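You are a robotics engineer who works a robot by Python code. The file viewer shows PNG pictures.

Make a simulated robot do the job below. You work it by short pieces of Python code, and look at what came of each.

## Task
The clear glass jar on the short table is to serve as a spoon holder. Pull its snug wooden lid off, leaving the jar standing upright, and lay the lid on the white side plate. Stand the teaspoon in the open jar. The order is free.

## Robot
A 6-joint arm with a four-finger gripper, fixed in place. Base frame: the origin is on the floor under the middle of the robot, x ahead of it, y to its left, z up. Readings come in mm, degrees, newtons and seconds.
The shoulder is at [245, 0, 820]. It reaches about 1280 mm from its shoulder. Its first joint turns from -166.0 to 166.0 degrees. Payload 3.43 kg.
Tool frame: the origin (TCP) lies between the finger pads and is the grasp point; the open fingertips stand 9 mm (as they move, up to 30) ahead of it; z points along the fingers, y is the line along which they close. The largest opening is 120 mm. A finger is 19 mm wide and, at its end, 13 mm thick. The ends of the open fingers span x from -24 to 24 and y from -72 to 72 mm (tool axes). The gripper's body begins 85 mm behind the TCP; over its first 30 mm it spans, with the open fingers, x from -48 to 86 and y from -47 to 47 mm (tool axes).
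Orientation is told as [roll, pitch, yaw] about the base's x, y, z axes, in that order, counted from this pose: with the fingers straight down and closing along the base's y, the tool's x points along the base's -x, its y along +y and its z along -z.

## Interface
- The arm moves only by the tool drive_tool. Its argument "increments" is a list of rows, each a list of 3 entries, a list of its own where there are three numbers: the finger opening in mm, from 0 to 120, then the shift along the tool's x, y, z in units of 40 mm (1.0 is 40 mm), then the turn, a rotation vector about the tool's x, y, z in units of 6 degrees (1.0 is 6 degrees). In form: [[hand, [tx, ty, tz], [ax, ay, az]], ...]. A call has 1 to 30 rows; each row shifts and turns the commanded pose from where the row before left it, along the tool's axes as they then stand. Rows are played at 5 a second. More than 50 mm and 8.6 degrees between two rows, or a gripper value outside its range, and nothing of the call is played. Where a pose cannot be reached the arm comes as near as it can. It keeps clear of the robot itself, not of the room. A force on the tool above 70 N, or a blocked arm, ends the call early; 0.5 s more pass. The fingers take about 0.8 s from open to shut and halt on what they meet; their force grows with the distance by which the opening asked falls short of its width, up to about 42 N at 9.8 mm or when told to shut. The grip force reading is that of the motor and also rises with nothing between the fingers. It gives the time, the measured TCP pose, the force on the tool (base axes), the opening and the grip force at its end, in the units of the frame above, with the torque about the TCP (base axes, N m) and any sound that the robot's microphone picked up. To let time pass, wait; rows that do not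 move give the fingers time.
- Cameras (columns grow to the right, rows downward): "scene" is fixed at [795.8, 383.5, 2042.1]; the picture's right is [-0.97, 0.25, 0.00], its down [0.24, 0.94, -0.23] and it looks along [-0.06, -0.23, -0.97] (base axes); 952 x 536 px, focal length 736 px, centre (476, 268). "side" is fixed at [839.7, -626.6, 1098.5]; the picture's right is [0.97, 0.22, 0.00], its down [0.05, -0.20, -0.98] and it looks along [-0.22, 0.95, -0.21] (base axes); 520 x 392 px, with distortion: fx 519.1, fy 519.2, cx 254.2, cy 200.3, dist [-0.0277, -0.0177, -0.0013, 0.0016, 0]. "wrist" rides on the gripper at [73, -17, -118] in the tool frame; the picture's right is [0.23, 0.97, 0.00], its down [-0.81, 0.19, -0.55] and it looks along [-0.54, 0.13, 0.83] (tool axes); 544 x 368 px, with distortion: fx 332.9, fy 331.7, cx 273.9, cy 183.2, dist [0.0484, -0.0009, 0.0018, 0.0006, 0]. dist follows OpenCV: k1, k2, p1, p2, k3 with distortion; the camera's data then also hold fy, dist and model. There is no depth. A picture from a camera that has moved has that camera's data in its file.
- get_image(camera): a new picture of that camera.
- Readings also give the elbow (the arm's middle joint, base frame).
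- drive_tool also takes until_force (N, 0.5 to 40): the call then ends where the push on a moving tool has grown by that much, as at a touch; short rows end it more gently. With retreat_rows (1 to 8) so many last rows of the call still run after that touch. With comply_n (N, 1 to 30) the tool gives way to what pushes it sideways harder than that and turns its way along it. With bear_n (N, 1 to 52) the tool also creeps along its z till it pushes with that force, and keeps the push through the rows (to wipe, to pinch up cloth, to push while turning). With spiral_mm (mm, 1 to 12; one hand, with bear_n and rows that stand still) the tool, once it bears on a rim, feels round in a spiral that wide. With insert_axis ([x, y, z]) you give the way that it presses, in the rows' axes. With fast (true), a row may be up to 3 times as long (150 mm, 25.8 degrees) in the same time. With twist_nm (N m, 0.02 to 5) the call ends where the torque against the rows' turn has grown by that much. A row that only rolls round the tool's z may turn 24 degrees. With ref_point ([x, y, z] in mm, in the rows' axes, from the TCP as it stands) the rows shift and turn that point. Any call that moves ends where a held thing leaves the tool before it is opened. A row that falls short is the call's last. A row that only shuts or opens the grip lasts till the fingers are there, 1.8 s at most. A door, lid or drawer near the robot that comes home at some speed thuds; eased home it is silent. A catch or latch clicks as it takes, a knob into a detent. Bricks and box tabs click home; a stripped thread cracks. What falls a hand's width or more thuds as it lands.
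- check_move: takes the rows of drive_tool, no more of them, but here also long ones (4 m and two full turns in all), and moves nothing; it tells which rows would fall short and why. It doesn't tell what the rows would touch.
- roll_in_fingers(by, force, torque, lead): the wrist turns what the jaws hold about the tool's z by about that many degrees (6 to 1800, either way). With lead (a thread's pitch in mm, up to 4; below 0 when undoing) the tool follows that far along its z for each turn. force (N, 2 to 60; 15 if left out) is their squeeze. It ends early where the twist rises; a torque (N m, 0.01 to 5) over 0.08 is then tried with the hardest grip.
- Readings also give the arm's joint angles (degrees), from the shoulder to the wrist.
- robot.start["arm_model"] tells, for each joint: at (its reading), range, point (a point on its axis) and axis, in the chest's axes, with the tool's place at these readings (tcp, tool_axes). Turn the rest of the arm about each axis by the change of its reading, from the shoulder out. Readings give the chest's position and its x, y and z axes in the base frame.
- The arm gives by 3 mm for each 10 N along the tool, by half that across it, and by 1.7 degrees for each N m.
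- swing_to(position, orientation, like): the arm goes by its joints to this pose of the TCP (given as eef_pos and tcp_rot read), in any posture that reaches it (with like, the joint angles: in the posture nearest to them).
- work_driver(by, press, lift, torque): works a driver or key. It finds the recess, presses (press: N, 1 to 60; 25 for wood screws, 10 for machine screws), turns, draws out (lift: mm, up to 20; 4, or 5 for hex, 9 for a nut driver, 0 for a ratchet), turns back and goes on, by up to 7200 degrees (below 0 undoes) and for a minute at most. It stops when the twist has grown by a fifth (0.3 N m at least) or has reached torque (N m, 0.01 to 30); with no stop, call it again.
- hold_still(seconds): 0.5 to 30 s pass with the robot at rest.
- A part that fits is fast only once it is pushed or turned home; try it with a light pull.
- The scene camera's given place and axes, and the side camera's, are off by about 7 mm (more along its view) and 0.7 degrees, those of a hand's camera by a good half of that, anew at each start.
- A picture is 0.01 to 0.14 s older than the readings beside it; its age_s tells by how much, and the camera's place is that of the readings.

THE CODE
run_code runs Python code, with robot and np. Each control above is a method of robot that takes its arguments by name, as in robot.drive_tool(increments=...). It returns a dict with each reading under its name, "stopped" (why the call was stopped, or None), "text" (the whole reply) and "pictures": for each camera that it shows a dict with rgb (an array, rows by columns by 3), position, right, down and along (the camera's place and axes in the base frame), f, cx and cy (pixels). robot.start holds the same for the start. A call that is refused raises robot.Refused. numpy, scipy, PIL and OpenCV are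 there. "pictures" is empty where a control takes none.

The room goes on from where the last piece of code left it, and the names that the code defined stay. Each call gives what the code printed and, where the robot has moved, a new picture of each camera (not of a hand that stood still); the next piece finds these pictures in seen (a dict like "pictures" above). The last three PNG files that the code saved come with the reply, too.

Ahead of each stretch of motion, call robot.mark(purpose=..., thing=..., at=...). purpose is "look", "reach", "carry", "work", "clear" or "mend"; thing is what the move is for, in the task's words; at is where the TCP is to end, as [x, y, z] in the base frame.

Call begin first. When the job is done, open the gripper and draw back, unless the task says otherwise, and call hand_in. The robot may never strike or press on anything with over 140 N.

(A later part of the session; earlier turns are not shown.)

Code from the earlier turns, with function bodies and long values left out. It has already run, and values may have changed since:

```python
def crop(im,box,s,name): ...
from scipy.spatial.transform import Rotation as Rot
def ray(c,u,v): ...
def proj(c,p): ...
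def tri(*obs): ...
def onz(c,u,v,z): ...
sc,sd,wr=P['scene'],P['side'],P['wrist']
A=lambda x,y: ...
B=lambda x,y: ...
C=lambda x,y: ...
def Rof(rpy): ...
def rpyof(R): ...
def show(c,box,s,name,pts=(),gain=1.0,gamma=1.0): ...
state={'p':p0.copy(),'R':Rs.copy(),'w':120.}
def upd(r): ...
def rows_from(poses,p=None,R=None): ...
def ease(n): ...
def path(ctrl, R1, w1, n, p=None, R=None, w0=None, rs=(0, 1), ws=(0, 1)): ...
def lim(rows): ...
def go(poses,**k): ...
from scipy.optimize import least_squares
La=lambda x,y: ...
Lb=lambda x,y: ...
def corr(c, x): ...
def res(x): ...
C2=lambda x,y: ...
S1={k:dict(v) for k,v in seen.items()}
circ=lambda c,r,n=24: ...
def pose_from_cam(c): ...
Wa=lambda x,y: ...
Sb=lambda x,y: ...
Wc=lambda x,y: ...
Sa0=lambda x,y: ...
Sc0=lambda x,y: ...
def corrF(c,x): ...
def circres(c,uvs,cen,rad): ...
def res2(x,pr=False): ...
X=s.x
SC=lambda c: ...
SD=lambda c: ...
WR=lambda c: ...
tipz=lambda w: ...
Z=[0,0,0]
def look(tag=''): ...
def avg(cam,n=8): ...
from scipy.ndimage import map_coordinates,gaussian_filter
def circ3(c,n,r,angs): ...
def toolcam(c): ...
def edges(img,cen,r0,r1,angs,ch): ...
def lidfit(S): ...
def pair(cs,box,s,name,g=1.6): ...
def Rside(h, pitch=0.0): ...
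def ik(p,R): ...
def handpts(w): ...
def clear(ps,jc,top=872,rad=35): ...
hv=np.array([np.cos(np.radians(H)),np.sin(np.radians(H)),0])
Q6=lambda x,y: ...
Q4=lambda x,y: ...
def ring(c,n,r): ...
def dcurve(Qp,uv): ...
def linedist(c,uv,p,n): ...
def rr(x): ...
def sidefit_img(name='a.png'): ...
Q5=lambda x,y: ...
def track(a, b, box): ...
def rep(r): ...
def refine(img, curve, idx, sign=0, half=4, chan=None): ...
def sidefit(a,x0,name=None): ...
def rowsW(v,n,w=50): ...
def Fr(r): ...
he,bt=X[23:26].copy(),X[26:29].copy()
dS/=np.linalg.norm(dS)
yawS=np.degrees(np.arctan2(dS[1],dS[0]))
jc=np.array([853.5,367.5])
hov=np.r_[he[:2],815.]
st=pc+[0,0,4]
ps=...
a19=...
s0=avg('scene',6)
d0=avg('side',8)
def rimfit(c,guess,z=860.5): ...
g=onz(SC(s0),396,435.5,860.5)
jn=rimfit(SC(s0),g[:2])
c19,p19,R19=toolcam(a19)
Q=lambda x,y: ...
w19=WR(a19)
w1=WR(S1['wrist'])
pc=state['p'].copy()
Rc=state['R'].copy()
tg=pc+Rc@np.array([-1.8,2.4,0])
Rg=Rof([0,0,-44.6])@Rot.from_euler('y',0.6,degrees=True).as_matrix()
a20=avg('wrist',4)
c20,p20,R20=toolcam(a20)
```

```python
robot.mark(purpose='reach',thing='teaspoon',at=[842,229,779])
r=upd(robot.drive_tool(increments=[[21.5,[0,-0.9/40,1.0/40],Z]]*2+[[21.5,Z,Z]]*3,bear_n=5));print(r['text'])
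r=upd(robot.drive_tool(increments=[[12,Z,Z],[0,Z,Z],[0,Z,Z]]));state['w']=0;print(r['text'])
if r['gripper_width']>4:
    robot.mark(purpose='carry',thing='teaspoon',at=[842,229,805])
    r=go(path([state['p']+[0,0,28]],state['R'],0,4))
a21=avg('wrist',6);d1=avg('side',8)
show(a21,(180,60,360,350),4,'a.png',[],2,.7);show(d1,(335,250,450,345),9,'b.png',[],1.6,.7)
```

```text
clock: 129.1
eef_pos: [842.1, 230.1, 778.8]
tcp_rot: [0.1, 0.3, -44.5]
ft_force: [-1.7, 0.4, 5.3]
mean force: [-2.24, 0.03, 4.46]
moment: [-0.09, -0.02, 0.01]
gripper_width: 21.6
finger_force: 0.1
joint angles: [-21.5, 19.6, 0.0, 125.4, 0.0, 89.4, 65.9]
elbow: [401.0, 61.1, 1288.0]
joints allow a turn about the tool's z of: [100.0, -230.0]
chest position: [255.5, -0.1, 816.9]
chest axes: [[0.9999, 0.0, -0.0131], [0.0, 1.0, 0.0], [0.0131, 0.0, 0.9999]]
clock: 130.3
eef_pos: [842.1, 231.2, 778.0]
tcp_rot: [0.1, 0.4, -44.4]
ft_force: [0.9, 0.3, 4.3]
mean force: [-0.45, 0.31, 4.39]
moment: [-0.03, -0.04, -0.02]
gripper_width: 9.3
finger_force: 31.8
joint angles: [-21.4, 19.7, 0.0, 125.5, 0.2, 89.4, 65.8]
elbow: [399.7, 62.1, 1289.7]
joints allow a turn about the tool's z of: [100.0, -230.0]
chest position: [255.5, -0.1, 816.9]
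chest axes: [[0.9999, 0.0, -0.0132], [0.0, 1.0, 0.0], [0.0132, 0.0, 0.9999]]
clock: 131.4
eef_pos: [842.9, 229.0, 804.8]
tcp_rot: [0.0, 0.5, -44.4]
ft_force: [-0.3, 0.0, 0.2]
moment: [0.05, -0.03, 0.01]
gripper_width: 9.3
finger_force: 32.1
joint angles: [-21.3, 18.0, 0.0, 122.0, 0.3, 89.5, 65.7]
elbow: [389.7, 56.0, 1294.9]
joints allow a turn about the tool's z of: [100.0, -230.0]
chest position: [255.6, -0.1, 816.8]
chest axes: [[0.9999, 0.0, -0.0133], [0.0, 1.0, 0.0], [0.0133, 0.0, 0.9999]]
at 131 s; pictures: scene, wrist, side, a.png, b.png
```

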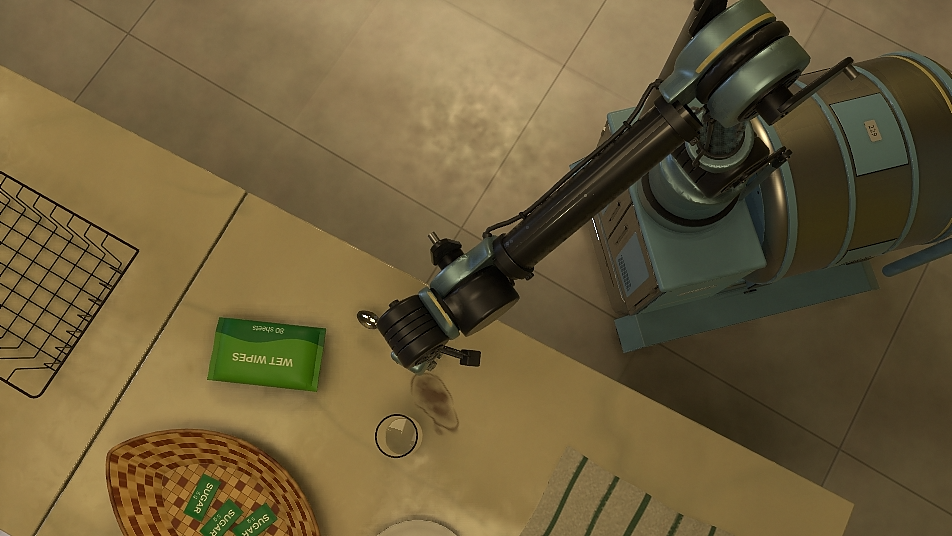

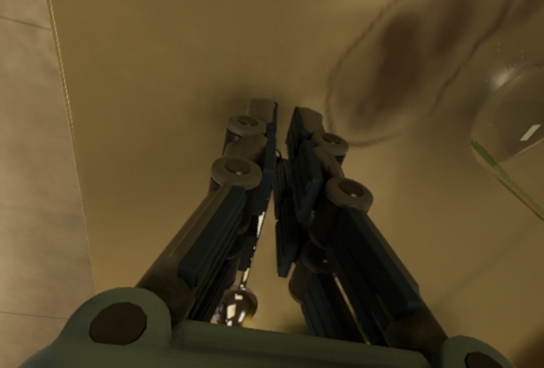

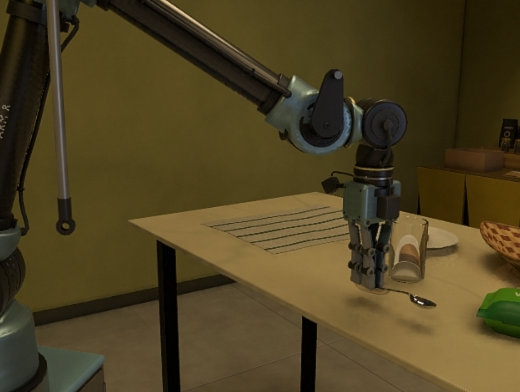

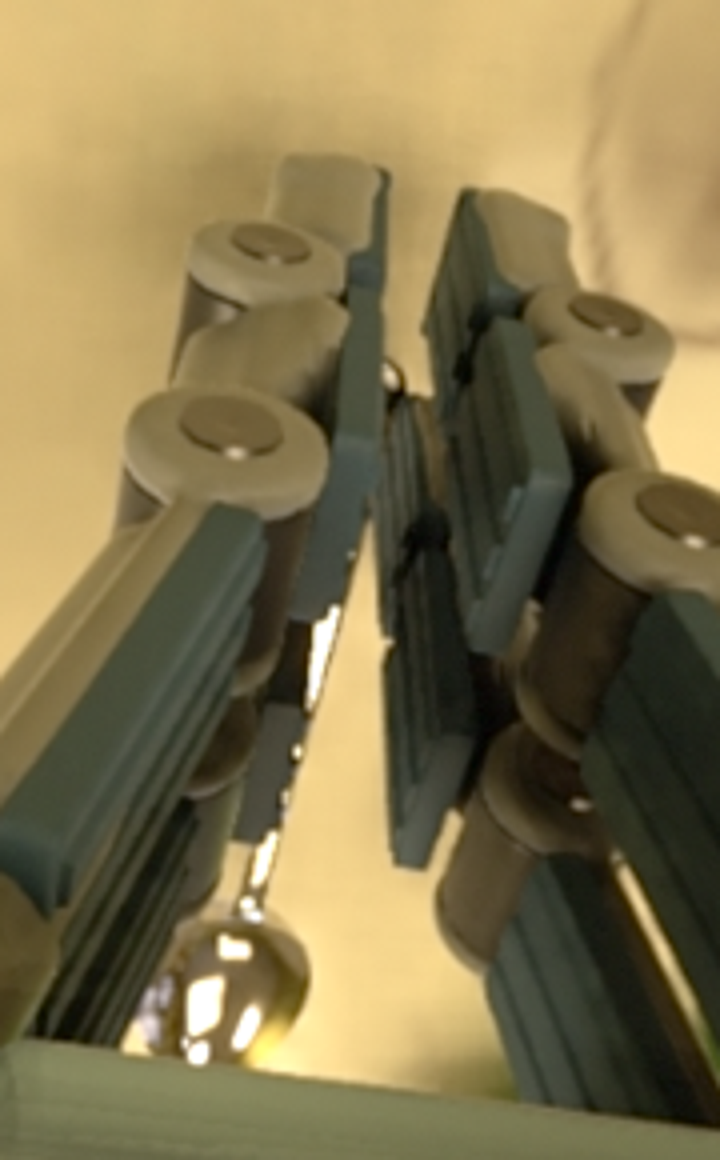

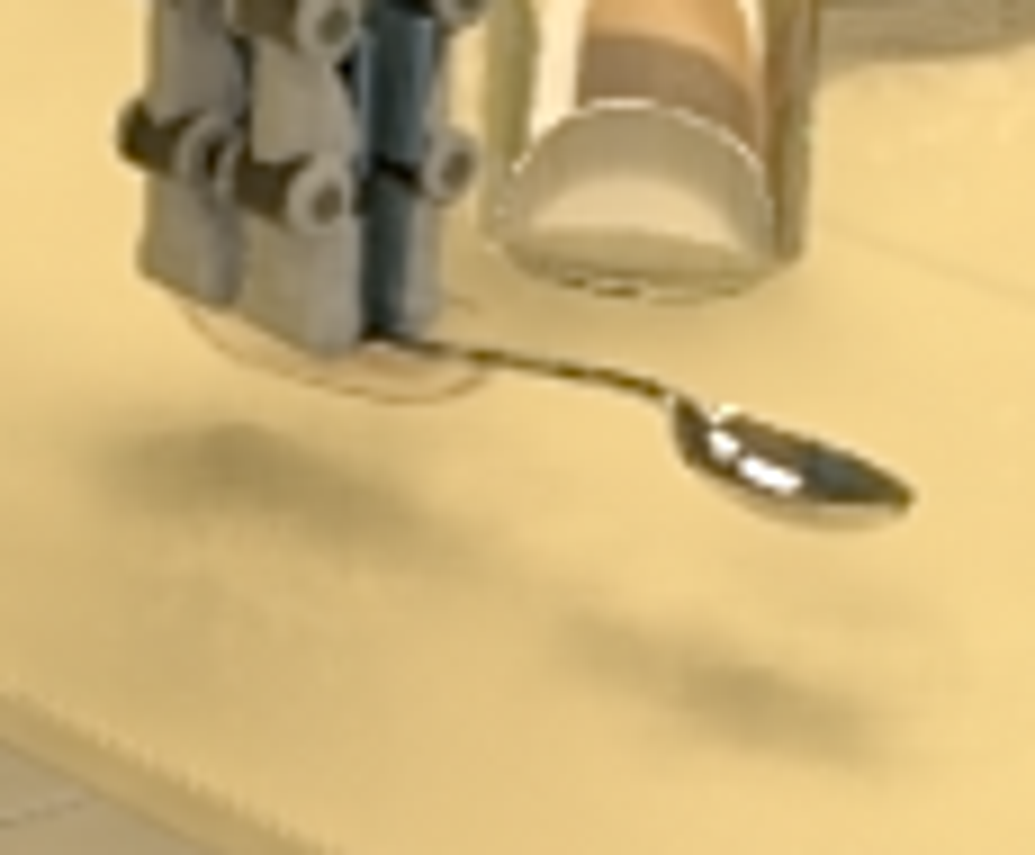

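```python
p21,R21=pose_from_cam(a21)
Q9=lambda x,y:(335+x/9-.5,250+y/9-.5)
def onplane(c,uv,p,R):
    o,d=ray(c,*uv);n=R[:,1];t=(p-o)@n/(d@n);return (R.T@(o+d*t-p)).round(1)
print('tip',onplane(SD(d1),Q9(914,496),p21,R21),'neck',onplane(SD(d1),Q9(672,398),p21,R21))
tipT=np.array([-138.5,0,18.5])
spoon=np.array([tipT,[-92,0,17],[-115,0,28.5],[-115,14.5,18],[-115,-14.5,18],[-130,11,18],[-130,-11,18],[-50,0,24]])
jn2=jn[:2].copy()
Ri=Rside(70,12)
tip_f=np.r_[jn2,755.5]-hv*20.5
pf=tip_f-Ri@tipT
ph2=pf+Ri[:,0]*128
pc=state['p'].copy();Rc=state['R'].copy()
ps=path([pc+[0,0,130],ph2+[-45,-90,25],ph2+Ri[:,0]*10-hv*25,ph2],Ri,0,20,rs=(0.08,0.92))
def clr_sp(ps):
    out=[]
    for q,Q,w in ps:
        W=spoon@Q.T+q;dr=np.hypot(*(W[:,:2]-jn2).T)-34;dz=W[:,2]-861
        d=np.where((dr>0)&(dz>0),np.hypot(dr,dz),np.maximum(dr,dz));out.append((round(d.min()),round(W[:,2].min()-750)))
    return out
print(pf,ph2,ik(pf,Ri),lim(rows_from(ps)));print(clr_sp(ps));print(clear(ps,jn2,861))
```

```text
tip [-141.7   -0.    14.1] neck [-91.2   0.   14.9]
[909.34821579 343.19104856 894.81980898] [ 918.45029403  368.198803   1020.02270188] (array([-12.,  24., 138.,  76.,  59.,  97.]), array([828., 120., 945.])) (np.float64(21.2), np.float64(8.0))
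[(128, 32), (128, 41), (127, 51), (126, 58), (124, 65), (121, 73), (116, 82), (109, 90), (103, 97), (98, 105), (94, 112), (91, 120), (72, 126), (56, 132), (42, 135), (27, 136), (25, 136), (24, 135), (22, 133), (20, 131)]
[(65, 36), (70, 45), (78, 56), (78, 67), (73, 81), (68, 96), (64, 112), (69, 130), (78, 148), (85, 167), (92, 185), (101, 202), (109, 217), (118, 230), (126, 239), (132, 245), (135, 247), (134, 245), (132, 243), (130, 241)]
at 131 s; pictures: none, as the robot has not moved
```

```python
tipT=np.array([-139.5,0,15.5])
tip_f=np.r_[jn2,755.5]-hv*20.5
pf=tip_f-Ri@tipT
ph2=pf+Ri[:,0]*128
ps=path([pc+[0,0,130],ph2+[-45,-90,25],ph2+Ri[:,0]*10-hv*25,ph2],Ri,0,21,rs=(0.08,0.92))
robot.mark(purpose='carry',thing='teaspoon',at=[float(v) for v in ph2.round()])
r=go(ps)
a22=avg('wrist',6);d2=avg('side',8);s2=avg('scene',4)
p22,R22=pose_from_cam(a22);pm=(p22+state['p'])/2
sp=[pm+R22@q for q in(tipT,[-92,0,15.5])]
show(WR(a22),(150,130,420,368),4,'a.png',sp+circ([*jn2,860.5],32.2),2.2,.7);show(SD(d2),(340,90,470,300),5,'b.png',sp+circ([*jn2,860.5],32.2),1.8,.7)
show(SC(s2),(340,370,460,490),7,'c.png',sp+circ([*jn2,860.5],32.2),1.5,.8)
```

```text
clock: 136.1
eef_pos: [917.7, 373.2, 1019.6]
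tcp_rot: [-0.5, 78.1, -110.8]
ft_force: [0.4, 0.7, -0.2]
moment: [-0.01, 0.0, 0.03]
gripper_width: 8.7
finger_force: 30.5
joint angles: [-14.5, 13.3, 0.0, 120.3, 76.0, 55.9, 97.4]
elbow: [355.8, 27.9, 1305.5]
joints allow a turn about the tool's z of: [70.0, -270.0]
chest position: [255.6, -0.1, 816.8]
chest axes: [[0.9999, 0.0, -0.0134], [0.0, 1.0, -0.0001], [0.0134, 0.0001, 0.9999]]
at 136 s; pictures: scene, wrist, side, a.png, b.png, c.png
```

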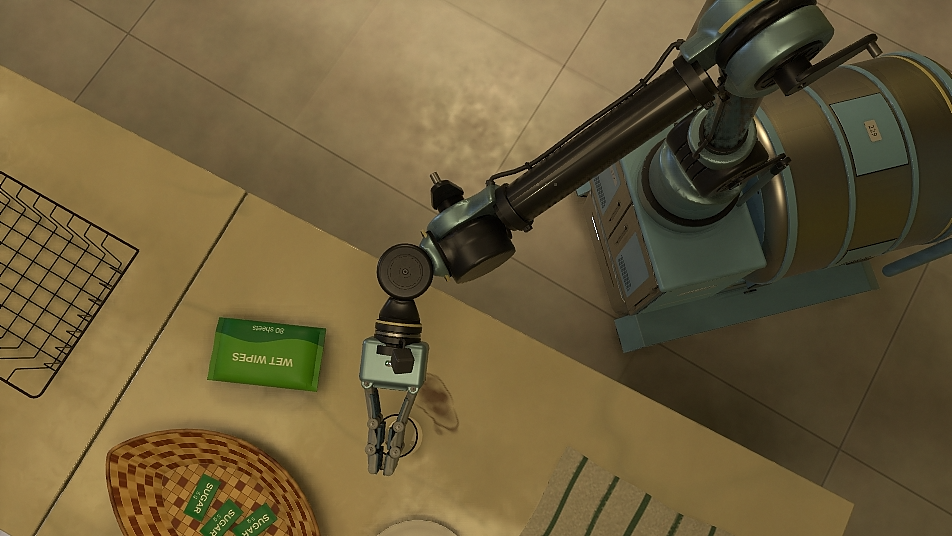

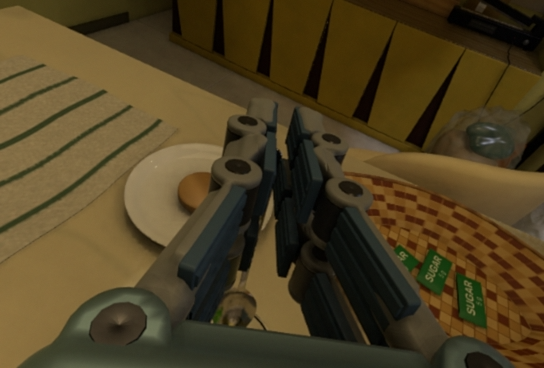

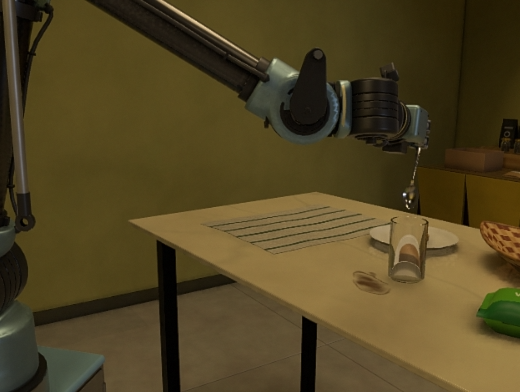

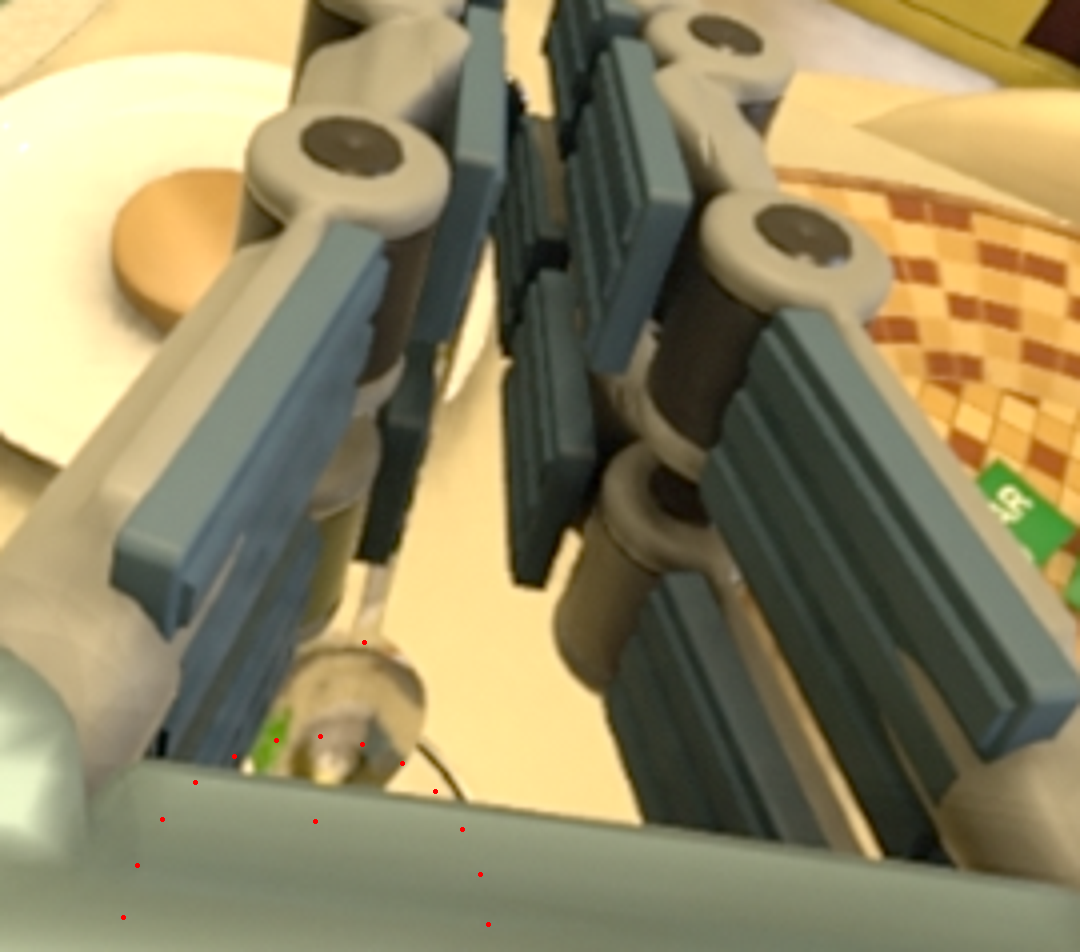

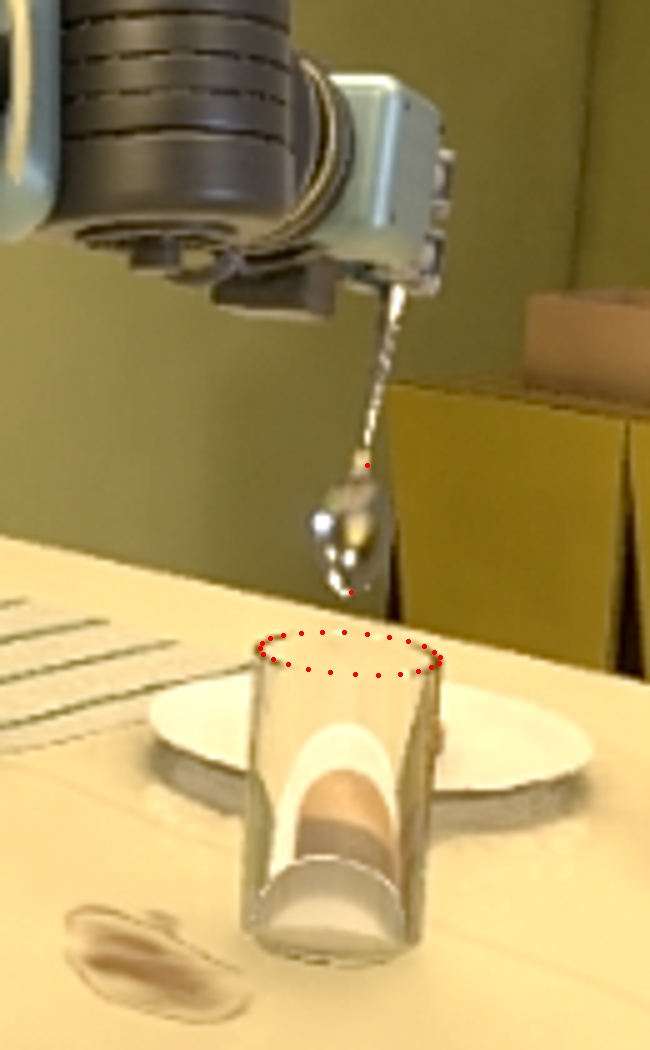

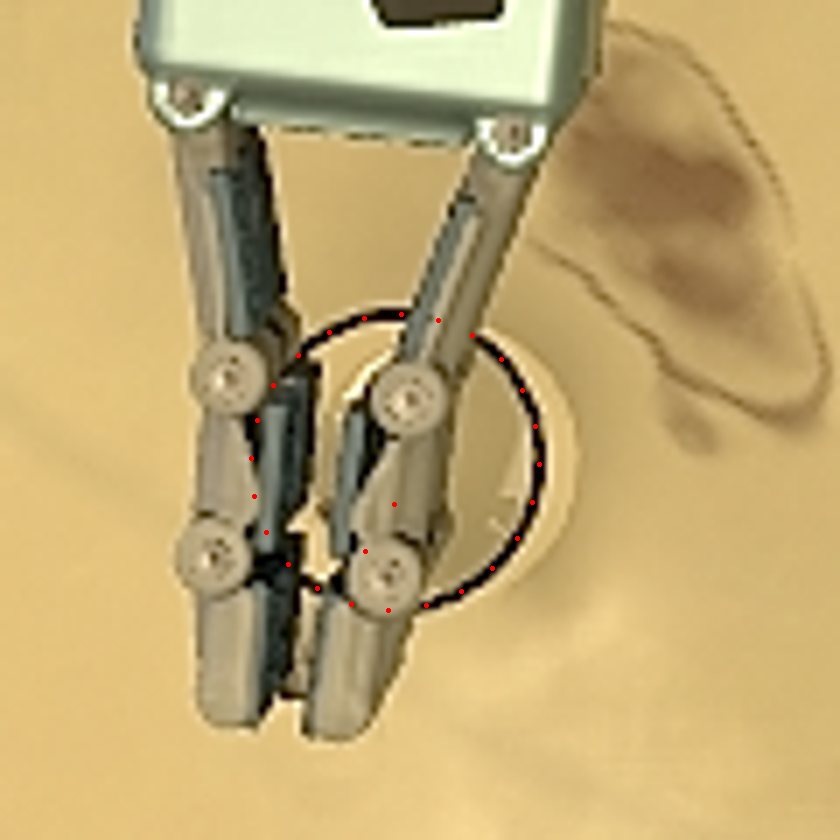

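```python
robot.mark(purpose='carry',thing='teaspoon',at=[float(v) for v in pf.round()])
tg=pf+Ri[:,0]*9+hv*0.5
r=go(path([tg],Ri,0,9))
d3=avg('side',8);s3=avg('scene',4);a23=avg('wrist',4)
p23,R23=pose_from_cam(a23);pm=(p23+state['p'])/2
sp=[pm+R23@np.array(q) for q in(tipT,[-92,0,15.5],[-24,0,28.6])];print(sp)
show(SD(d3),(365,180,455,295),8,'b.png',sp,1.8,.7);show(WR(a23),(150,80,420,368),3,'a.png',sp+circ([*jn2,860.5],32.2),2.2,.7)
```

```text
clock: 138.4
eef_pos: [911.6, 346.4, 904.9]
tcp_rot: [-0.4, 77.8, -110.2]
ft_force: [-0.6, 0.5, -1.0]
moment: [0.03, -0.01, -0.01]
gripper_width: 8.7
finger_force: 31.1
joint angles: [-12.1, 21.1, 0.0, 135.9, 76.0, 58.7, 96.7]
elbow: [421.4, 38.3, 1284.5]
joints allow a turn about the tool's z of: [70.0, -270.0]
chest position: [255.7, -0.1, 816.8]
chest axes: [[0.9999, 0.0, -0.0134], [0.0, 1.0, 0.0], [0.0134, 0.0, 0.9999]]
[array([906.73144089, 334.79759881, 765.55716214]), array([910.04370157, 344.05655065, 812.02812878]), array([919.12320772, 369.37128348, 875.8429928 ])]
at 138 s; pictures: scene, wrist, side, b.png, a.png
```

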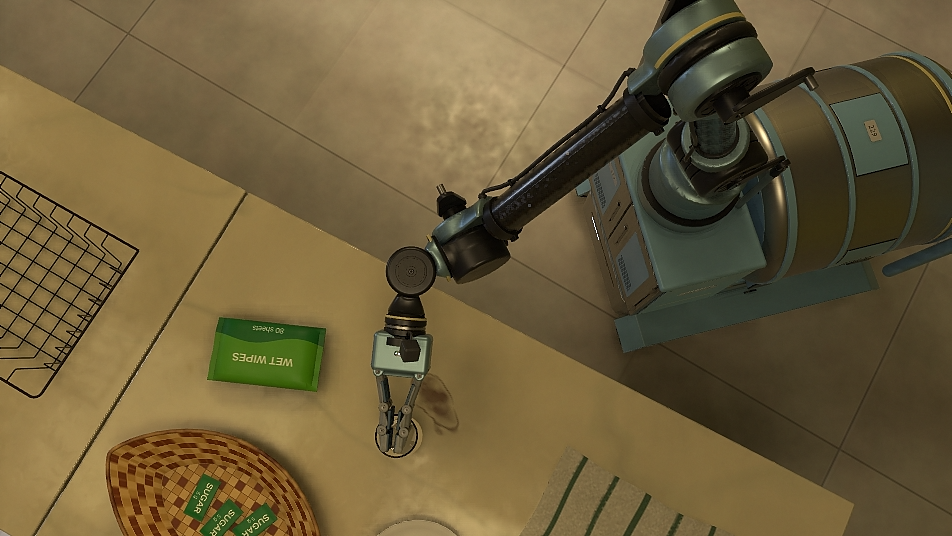

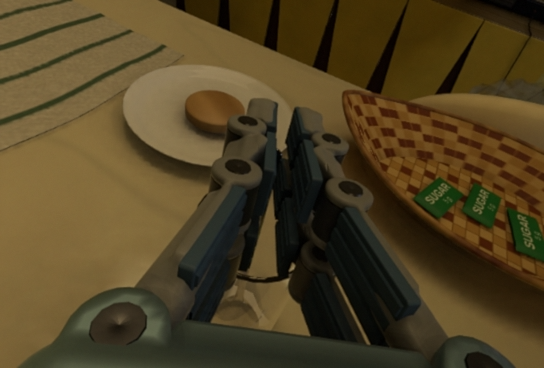

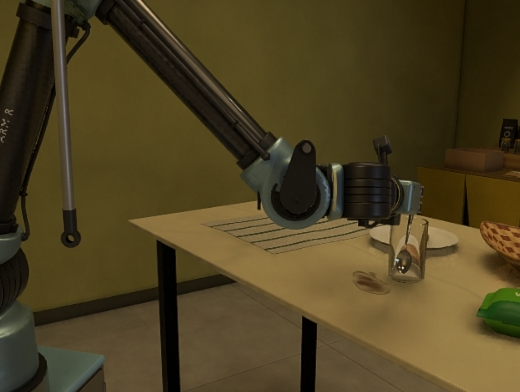

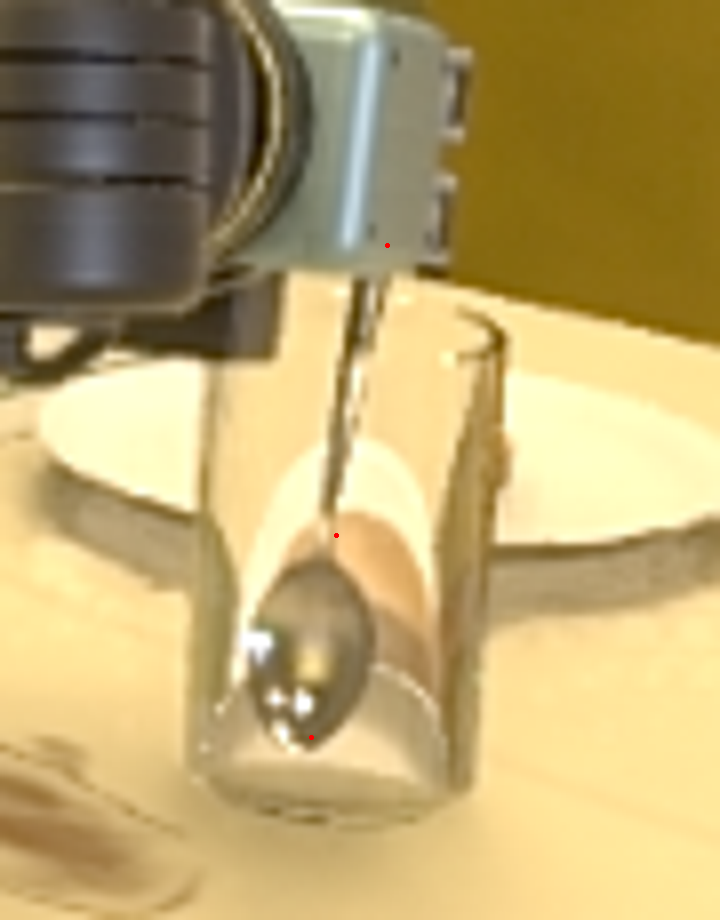

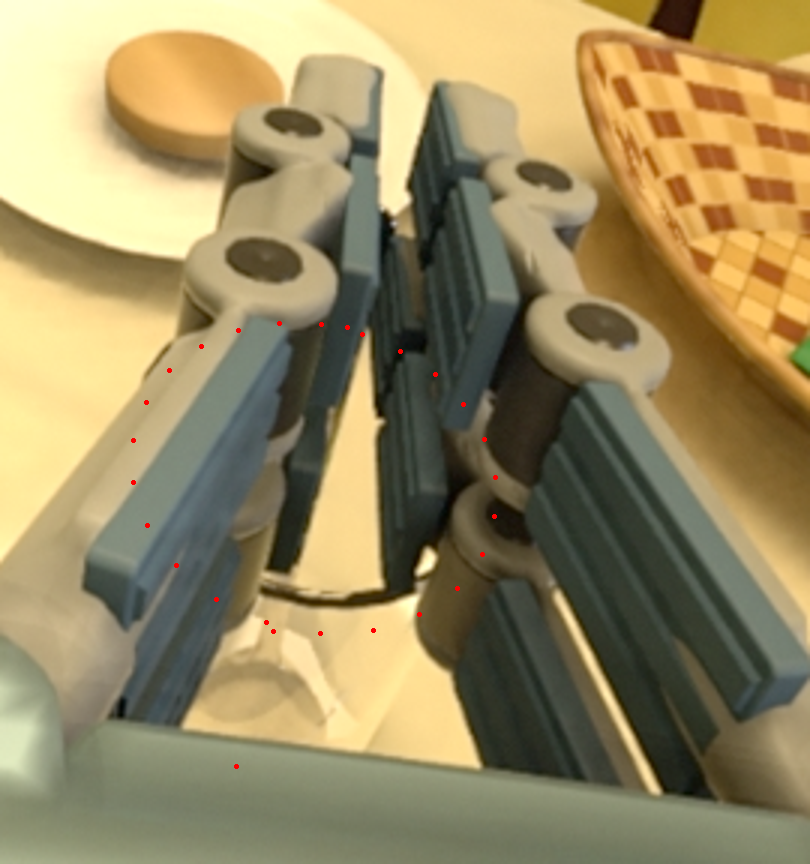

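```python
robot.mark(purpose='carry',thing='teaspoon',at=[911,346,895])
r=upd(robot.drive_tool(increments=rowsW([0,0,-1.4],8,0),until_force=2.0));print(r['text'])
robot.mark(purpose='clear',thing='teaspoon',at=[float(v) for v in state['p'].round()])
r=upd(robot.drive_tool(increments=[[22,Z,Z],[22,Z,Z]]));state['w']=22;print(r['text'])
d4=avg('side',8);s4=avg('scene',4)
show(SD(d4),(365,180,455,295),8,'b.png',[],1.8,.7);show(SC(s4),(340,370,460,490),7,'c.png',[],1.5,.8)
```

```text
clock: 140.4
eef_pos: [912.2, 348.4, 894.2]
tcp_rot: [-0.4, 77.8, -110.2]
ft_force: [-0.8, -0.5, -0.2]
moment: [0.0, 0.01, 0.0]
gripper_width: 8.7
finger_force: 30.4
joint angles: [-12.2, 22.2, 0.0, 137.3, 76.0, 58.7, 96.7]
elbow: [429.5, 38.1, 1281.2]
joints allow a turn about the tool's z of: [70.0, -270.0]
chest position: [255.7, -0.1, 816.8]
chest axes: [[0.9999, 0.0, -0.0134], [0.0, 1.0, 0.0], [0.0134, 0.0, 0.9999]]
clock: 141.2
eef_pos: [912.1, 348.6, 893.8]
tcp_rot: [-0.6, 77.8, -110.4]
ft_force: [0.5, -0.1, -0.4]
mean force: [0.02, 0.18, -0.34]
moment: [0.02, 0.0, 0.0]
gripper_width: 21.8
finger_force: 0.0
joint angles: [-12.2, 22.2, 0.0, 137.3, 76.0, 58.7, 96.8]
elbow: [429.5, 38.1, 1281.2]
joints allow a turn about the tool's z of: [70.0, -270.0]
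chest position: [255.6, -0.1, 816.8]
chest axes: [[0.9999, 0.0, -0.0134], [0.0, 1.0, 0.0], [0.0134, 0.0, 0.9999]]
at 141 s; pictures: scene, wrist, side, b.png, c.png
```

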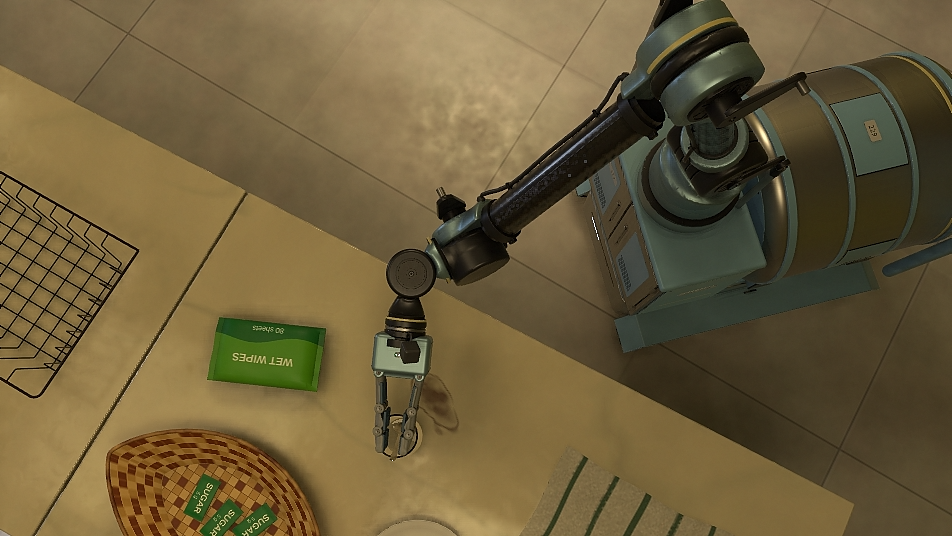

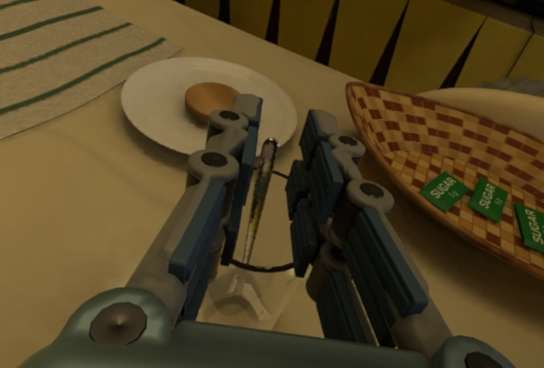

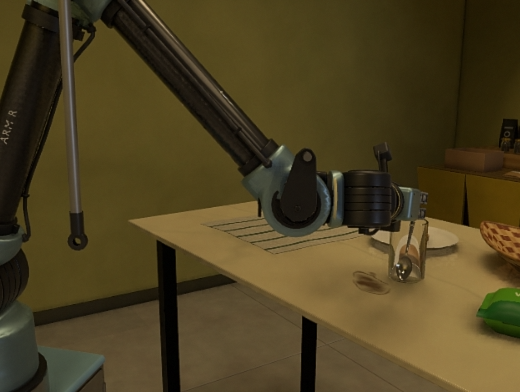

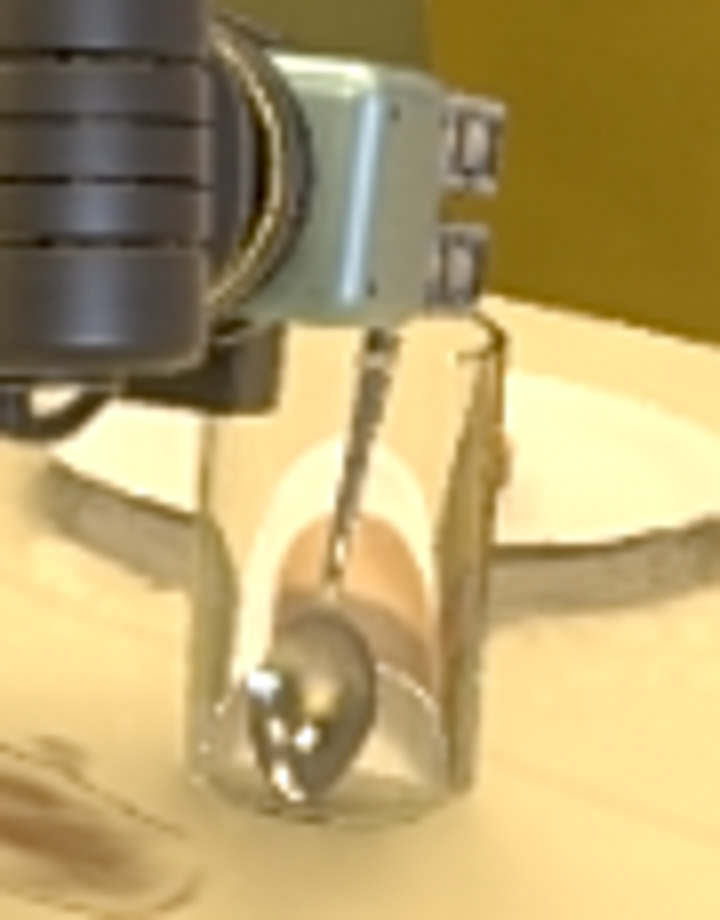

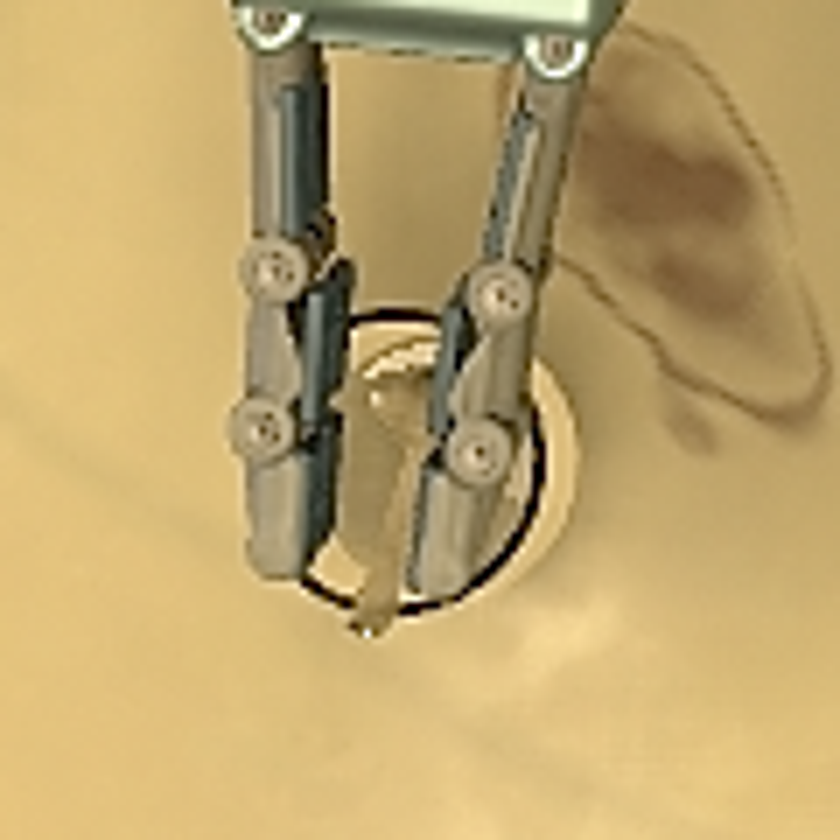

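```python
pc=state['p'].copy();Rc=state['R'].copy()
pg=np.r_[jn2+[0,1.0],838.0]-hv*13.7
robot.mark(purpose='mend',thing='glass jar',at=[float(v) for v in pg.round()])
q1=pc+[0,0,2]-hv*3;q2=pc+[0,0,2]-hv*8
ps=[(q1,Rc,55),(q2,Rc,85),(q2,Rc,92)]+path([pg+[0,0,30],pg],Ri,92,6,p=q2,R=Rc,w0=92)
ps[-1]=(ps[-1][0],ps[-1][1],84)
r=go(ps)
a24=avg('wrist',4);show(WR(a24),(120,40,440,340),3,'a.png',circ([*jn2,863],32.2),2.2,.7)
c24,p24,R24=toolcam(a24)
```

```text
clock: 143.8
eef_pos: [908.0, 338.6, 837.5]
tcp_rot: [0.1, 78.0, -109.8]
ft_force: [0.3, 0.3, -0.1]
moment: [0.02, -0.03, 0.0]
gripper_width: 83.6
finger_force: 0.0
joint angles: [-11.4, 27.4, 0.0, 145.1, 76.3, 59.3, 96.4]
elbow: [468.7, 43.2, 1262.6]
joints allow a turn about the tool's z of: [70.0, -270.0]
chest position: [255.6, -0.1, 816.8]
chest axes: [[0.9999, 0.0, -0.0134], [0.0, 1.0, 0.0], [0.0134, 0.0, 0.9999]]
at 144 s; pictures: scene, wrist, side, a.png
```

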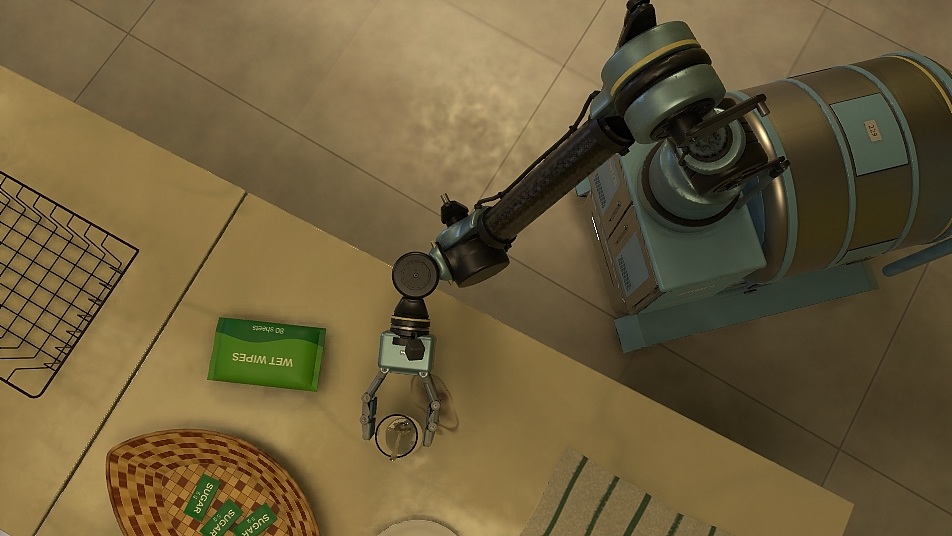

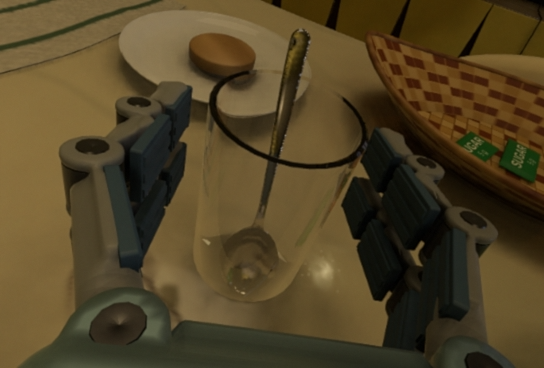

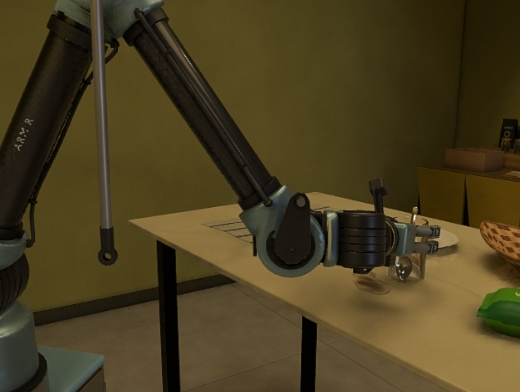

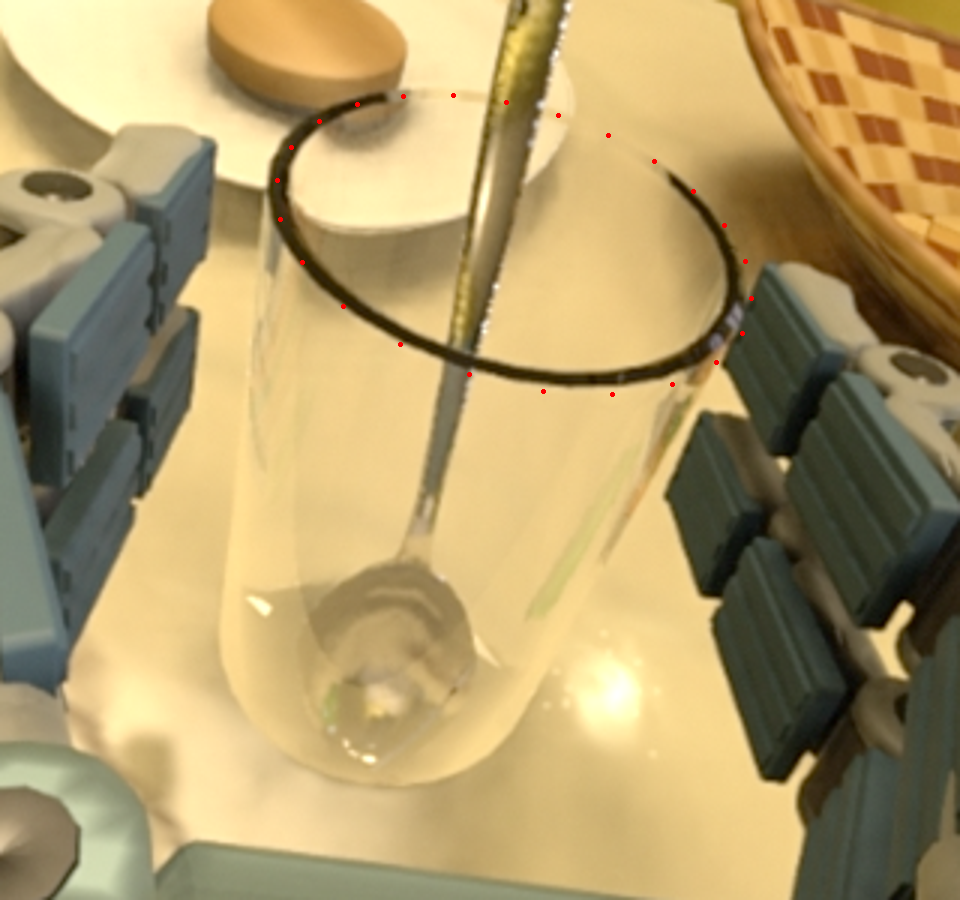

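```python
pc=state['p'].copy();Rc=state['R'].copy()
dv=np.r_[X[19:21]-jn2,0]*0.52
q0=pc+hv*2
robot.mark(purpose='mend',thing='glass jar',at=[float(v) for v in (q0+dv).round()])
ps=[(q0,Rc,74),(q0,Rc,62),(q0,Rc,62)]+path([q0+[0,0,7],q0+dv+[0,0,7],q0+dv+[0,0,-0.3]],Rc,62,8,p=q0,R=Rc,w0=62)
r=go(ps)
r=robot.hold_still(seconds=0.5);upd(r);print(r['mean force'],r['eef_pos'])
pc=state['p'].copy();Rc=state['R'].copy()
out=pc-hv*95+[0,0,95]
robot.mark(purpose='clear',thing='glass jar',at=[float(v) for v in out.round()])
ps=[(pc,Rc,85),(pc-hv*3,Rc,100)]+path([pc-hv*65+[0,0,12],out],Rc,110,9,p=pc-hv*3,R=Rc,w0=100)
r=go(ps)
robot.hold_still(seconds=2)
d5=avg('side',8);s5=avg('scene',4);a25=avg('wrist',4)
g=jn2+dv[:2];jf=rimfit(SC(s5),g);print('jar',jf,'from start',np.linalg.norm(jf[:2]-X[19:21]))
show(SD(d5),(350,180,470,300),7,'b.png',[],1.8,.7);show(SC(s5),(340,370,480,536),6,'c.png',[],1.5,.8)
```

```text
clock: 146.4
eef_pos: [880.0, 349.6, 838.8]
tcp_rot: [2.3, 78.3, -107.6]
ft_force: [1.8, 1.6, 3.4]
moment: [0.01, -0.02, 0.0]
gripper_width: 67.6
finger_force: 24.2
joint angles: [-13.1, 25.6, 0.0, 147.1, 76.5, 57.4, 96.1]
elbow: [456.2, 46.6, 1269.3]
joints allow a turn about the tool's z of: [70.0, -270.0]
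chest position: [255.6, -0.1, 816.8]
chest axes: [[0.9999, 0.0, -0.0133], [0.0, 1.0, 0.0], [0.0133, 0.0, 0.9999]]
[1.86, 0.23, 2.68] [880.0, 349.6, 838.8]
clock: 150.5
eef_pos: [847.0, 261.5, 932.9]
tcp_rot: [0.4, 78.4, -109.3]
ft_force: [0.9, 0.3, 0.9]
moment: [-0.02, 0.01, -0.02]
gripper_width: 110.5
finger_force: 0.0
joint angles: [-4.1, 11.6, 0.0, 135.5, 77.5, 66.4, 94.3]
elbow: [343.1, 9.2, 1310.3]
joints allow a turn about the tool's z of: [70.0, -260.0]
chest position: [255.6, -0.1, 816.8]
chest axes: [[0.9999, 0.0, -0.0133], [0.0, 1.0, 0.0], [0.0133, 0.0, 0.9999]]
jar [883.7 362.9  32.2] from start 28.88633576733178
at 153 s; pictures: scene, wrist, side, b.png, c.png
```

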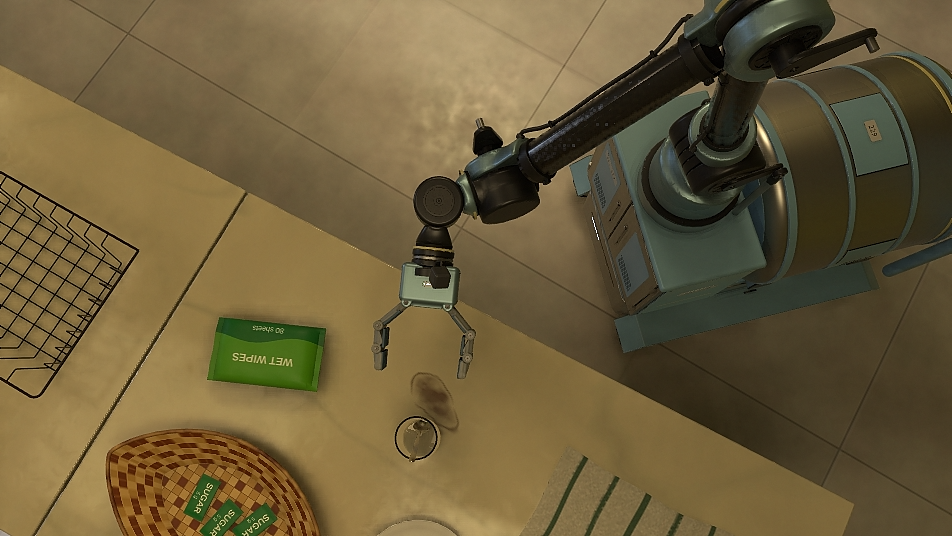

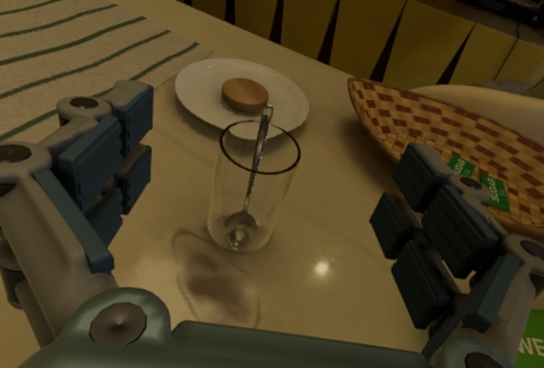

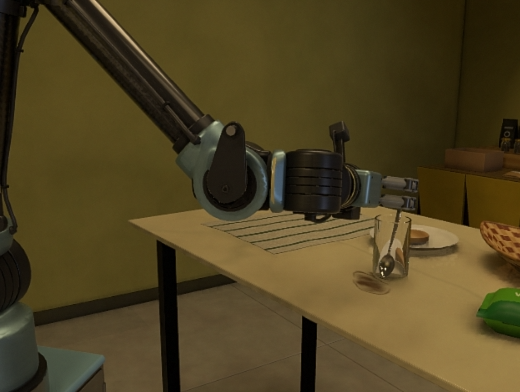

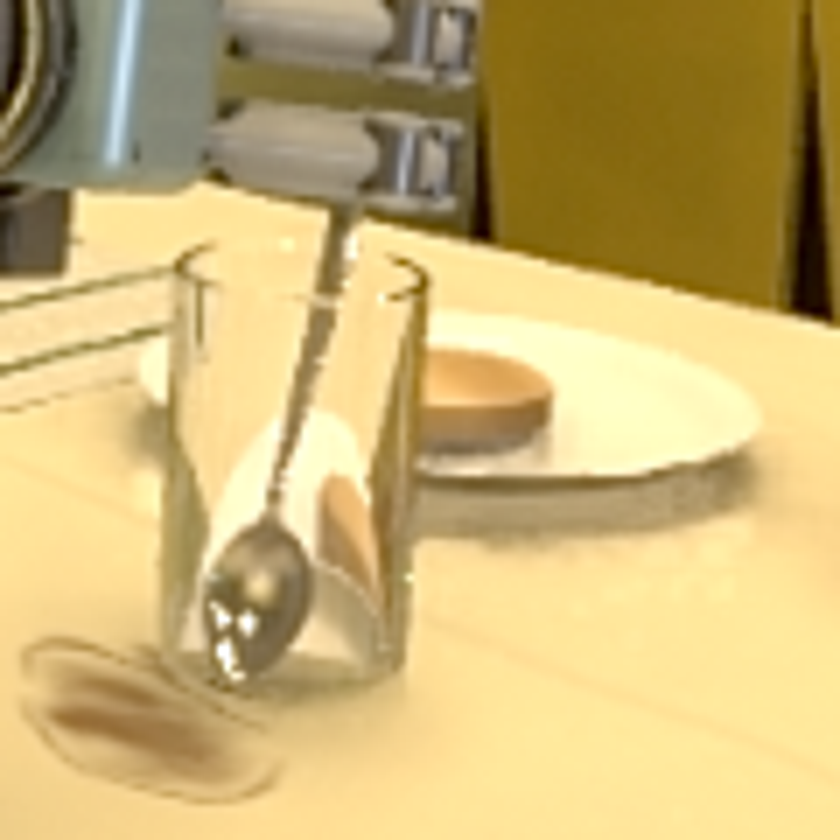

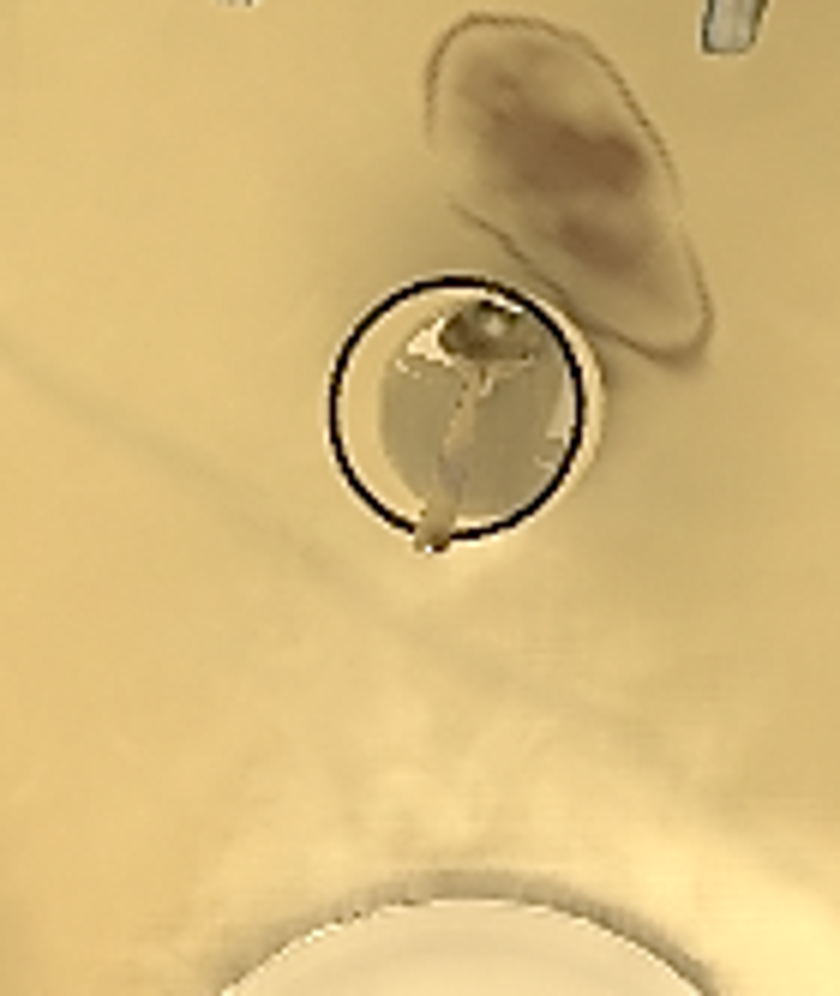

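Request:
hand_in()

```text
Handed in.
```

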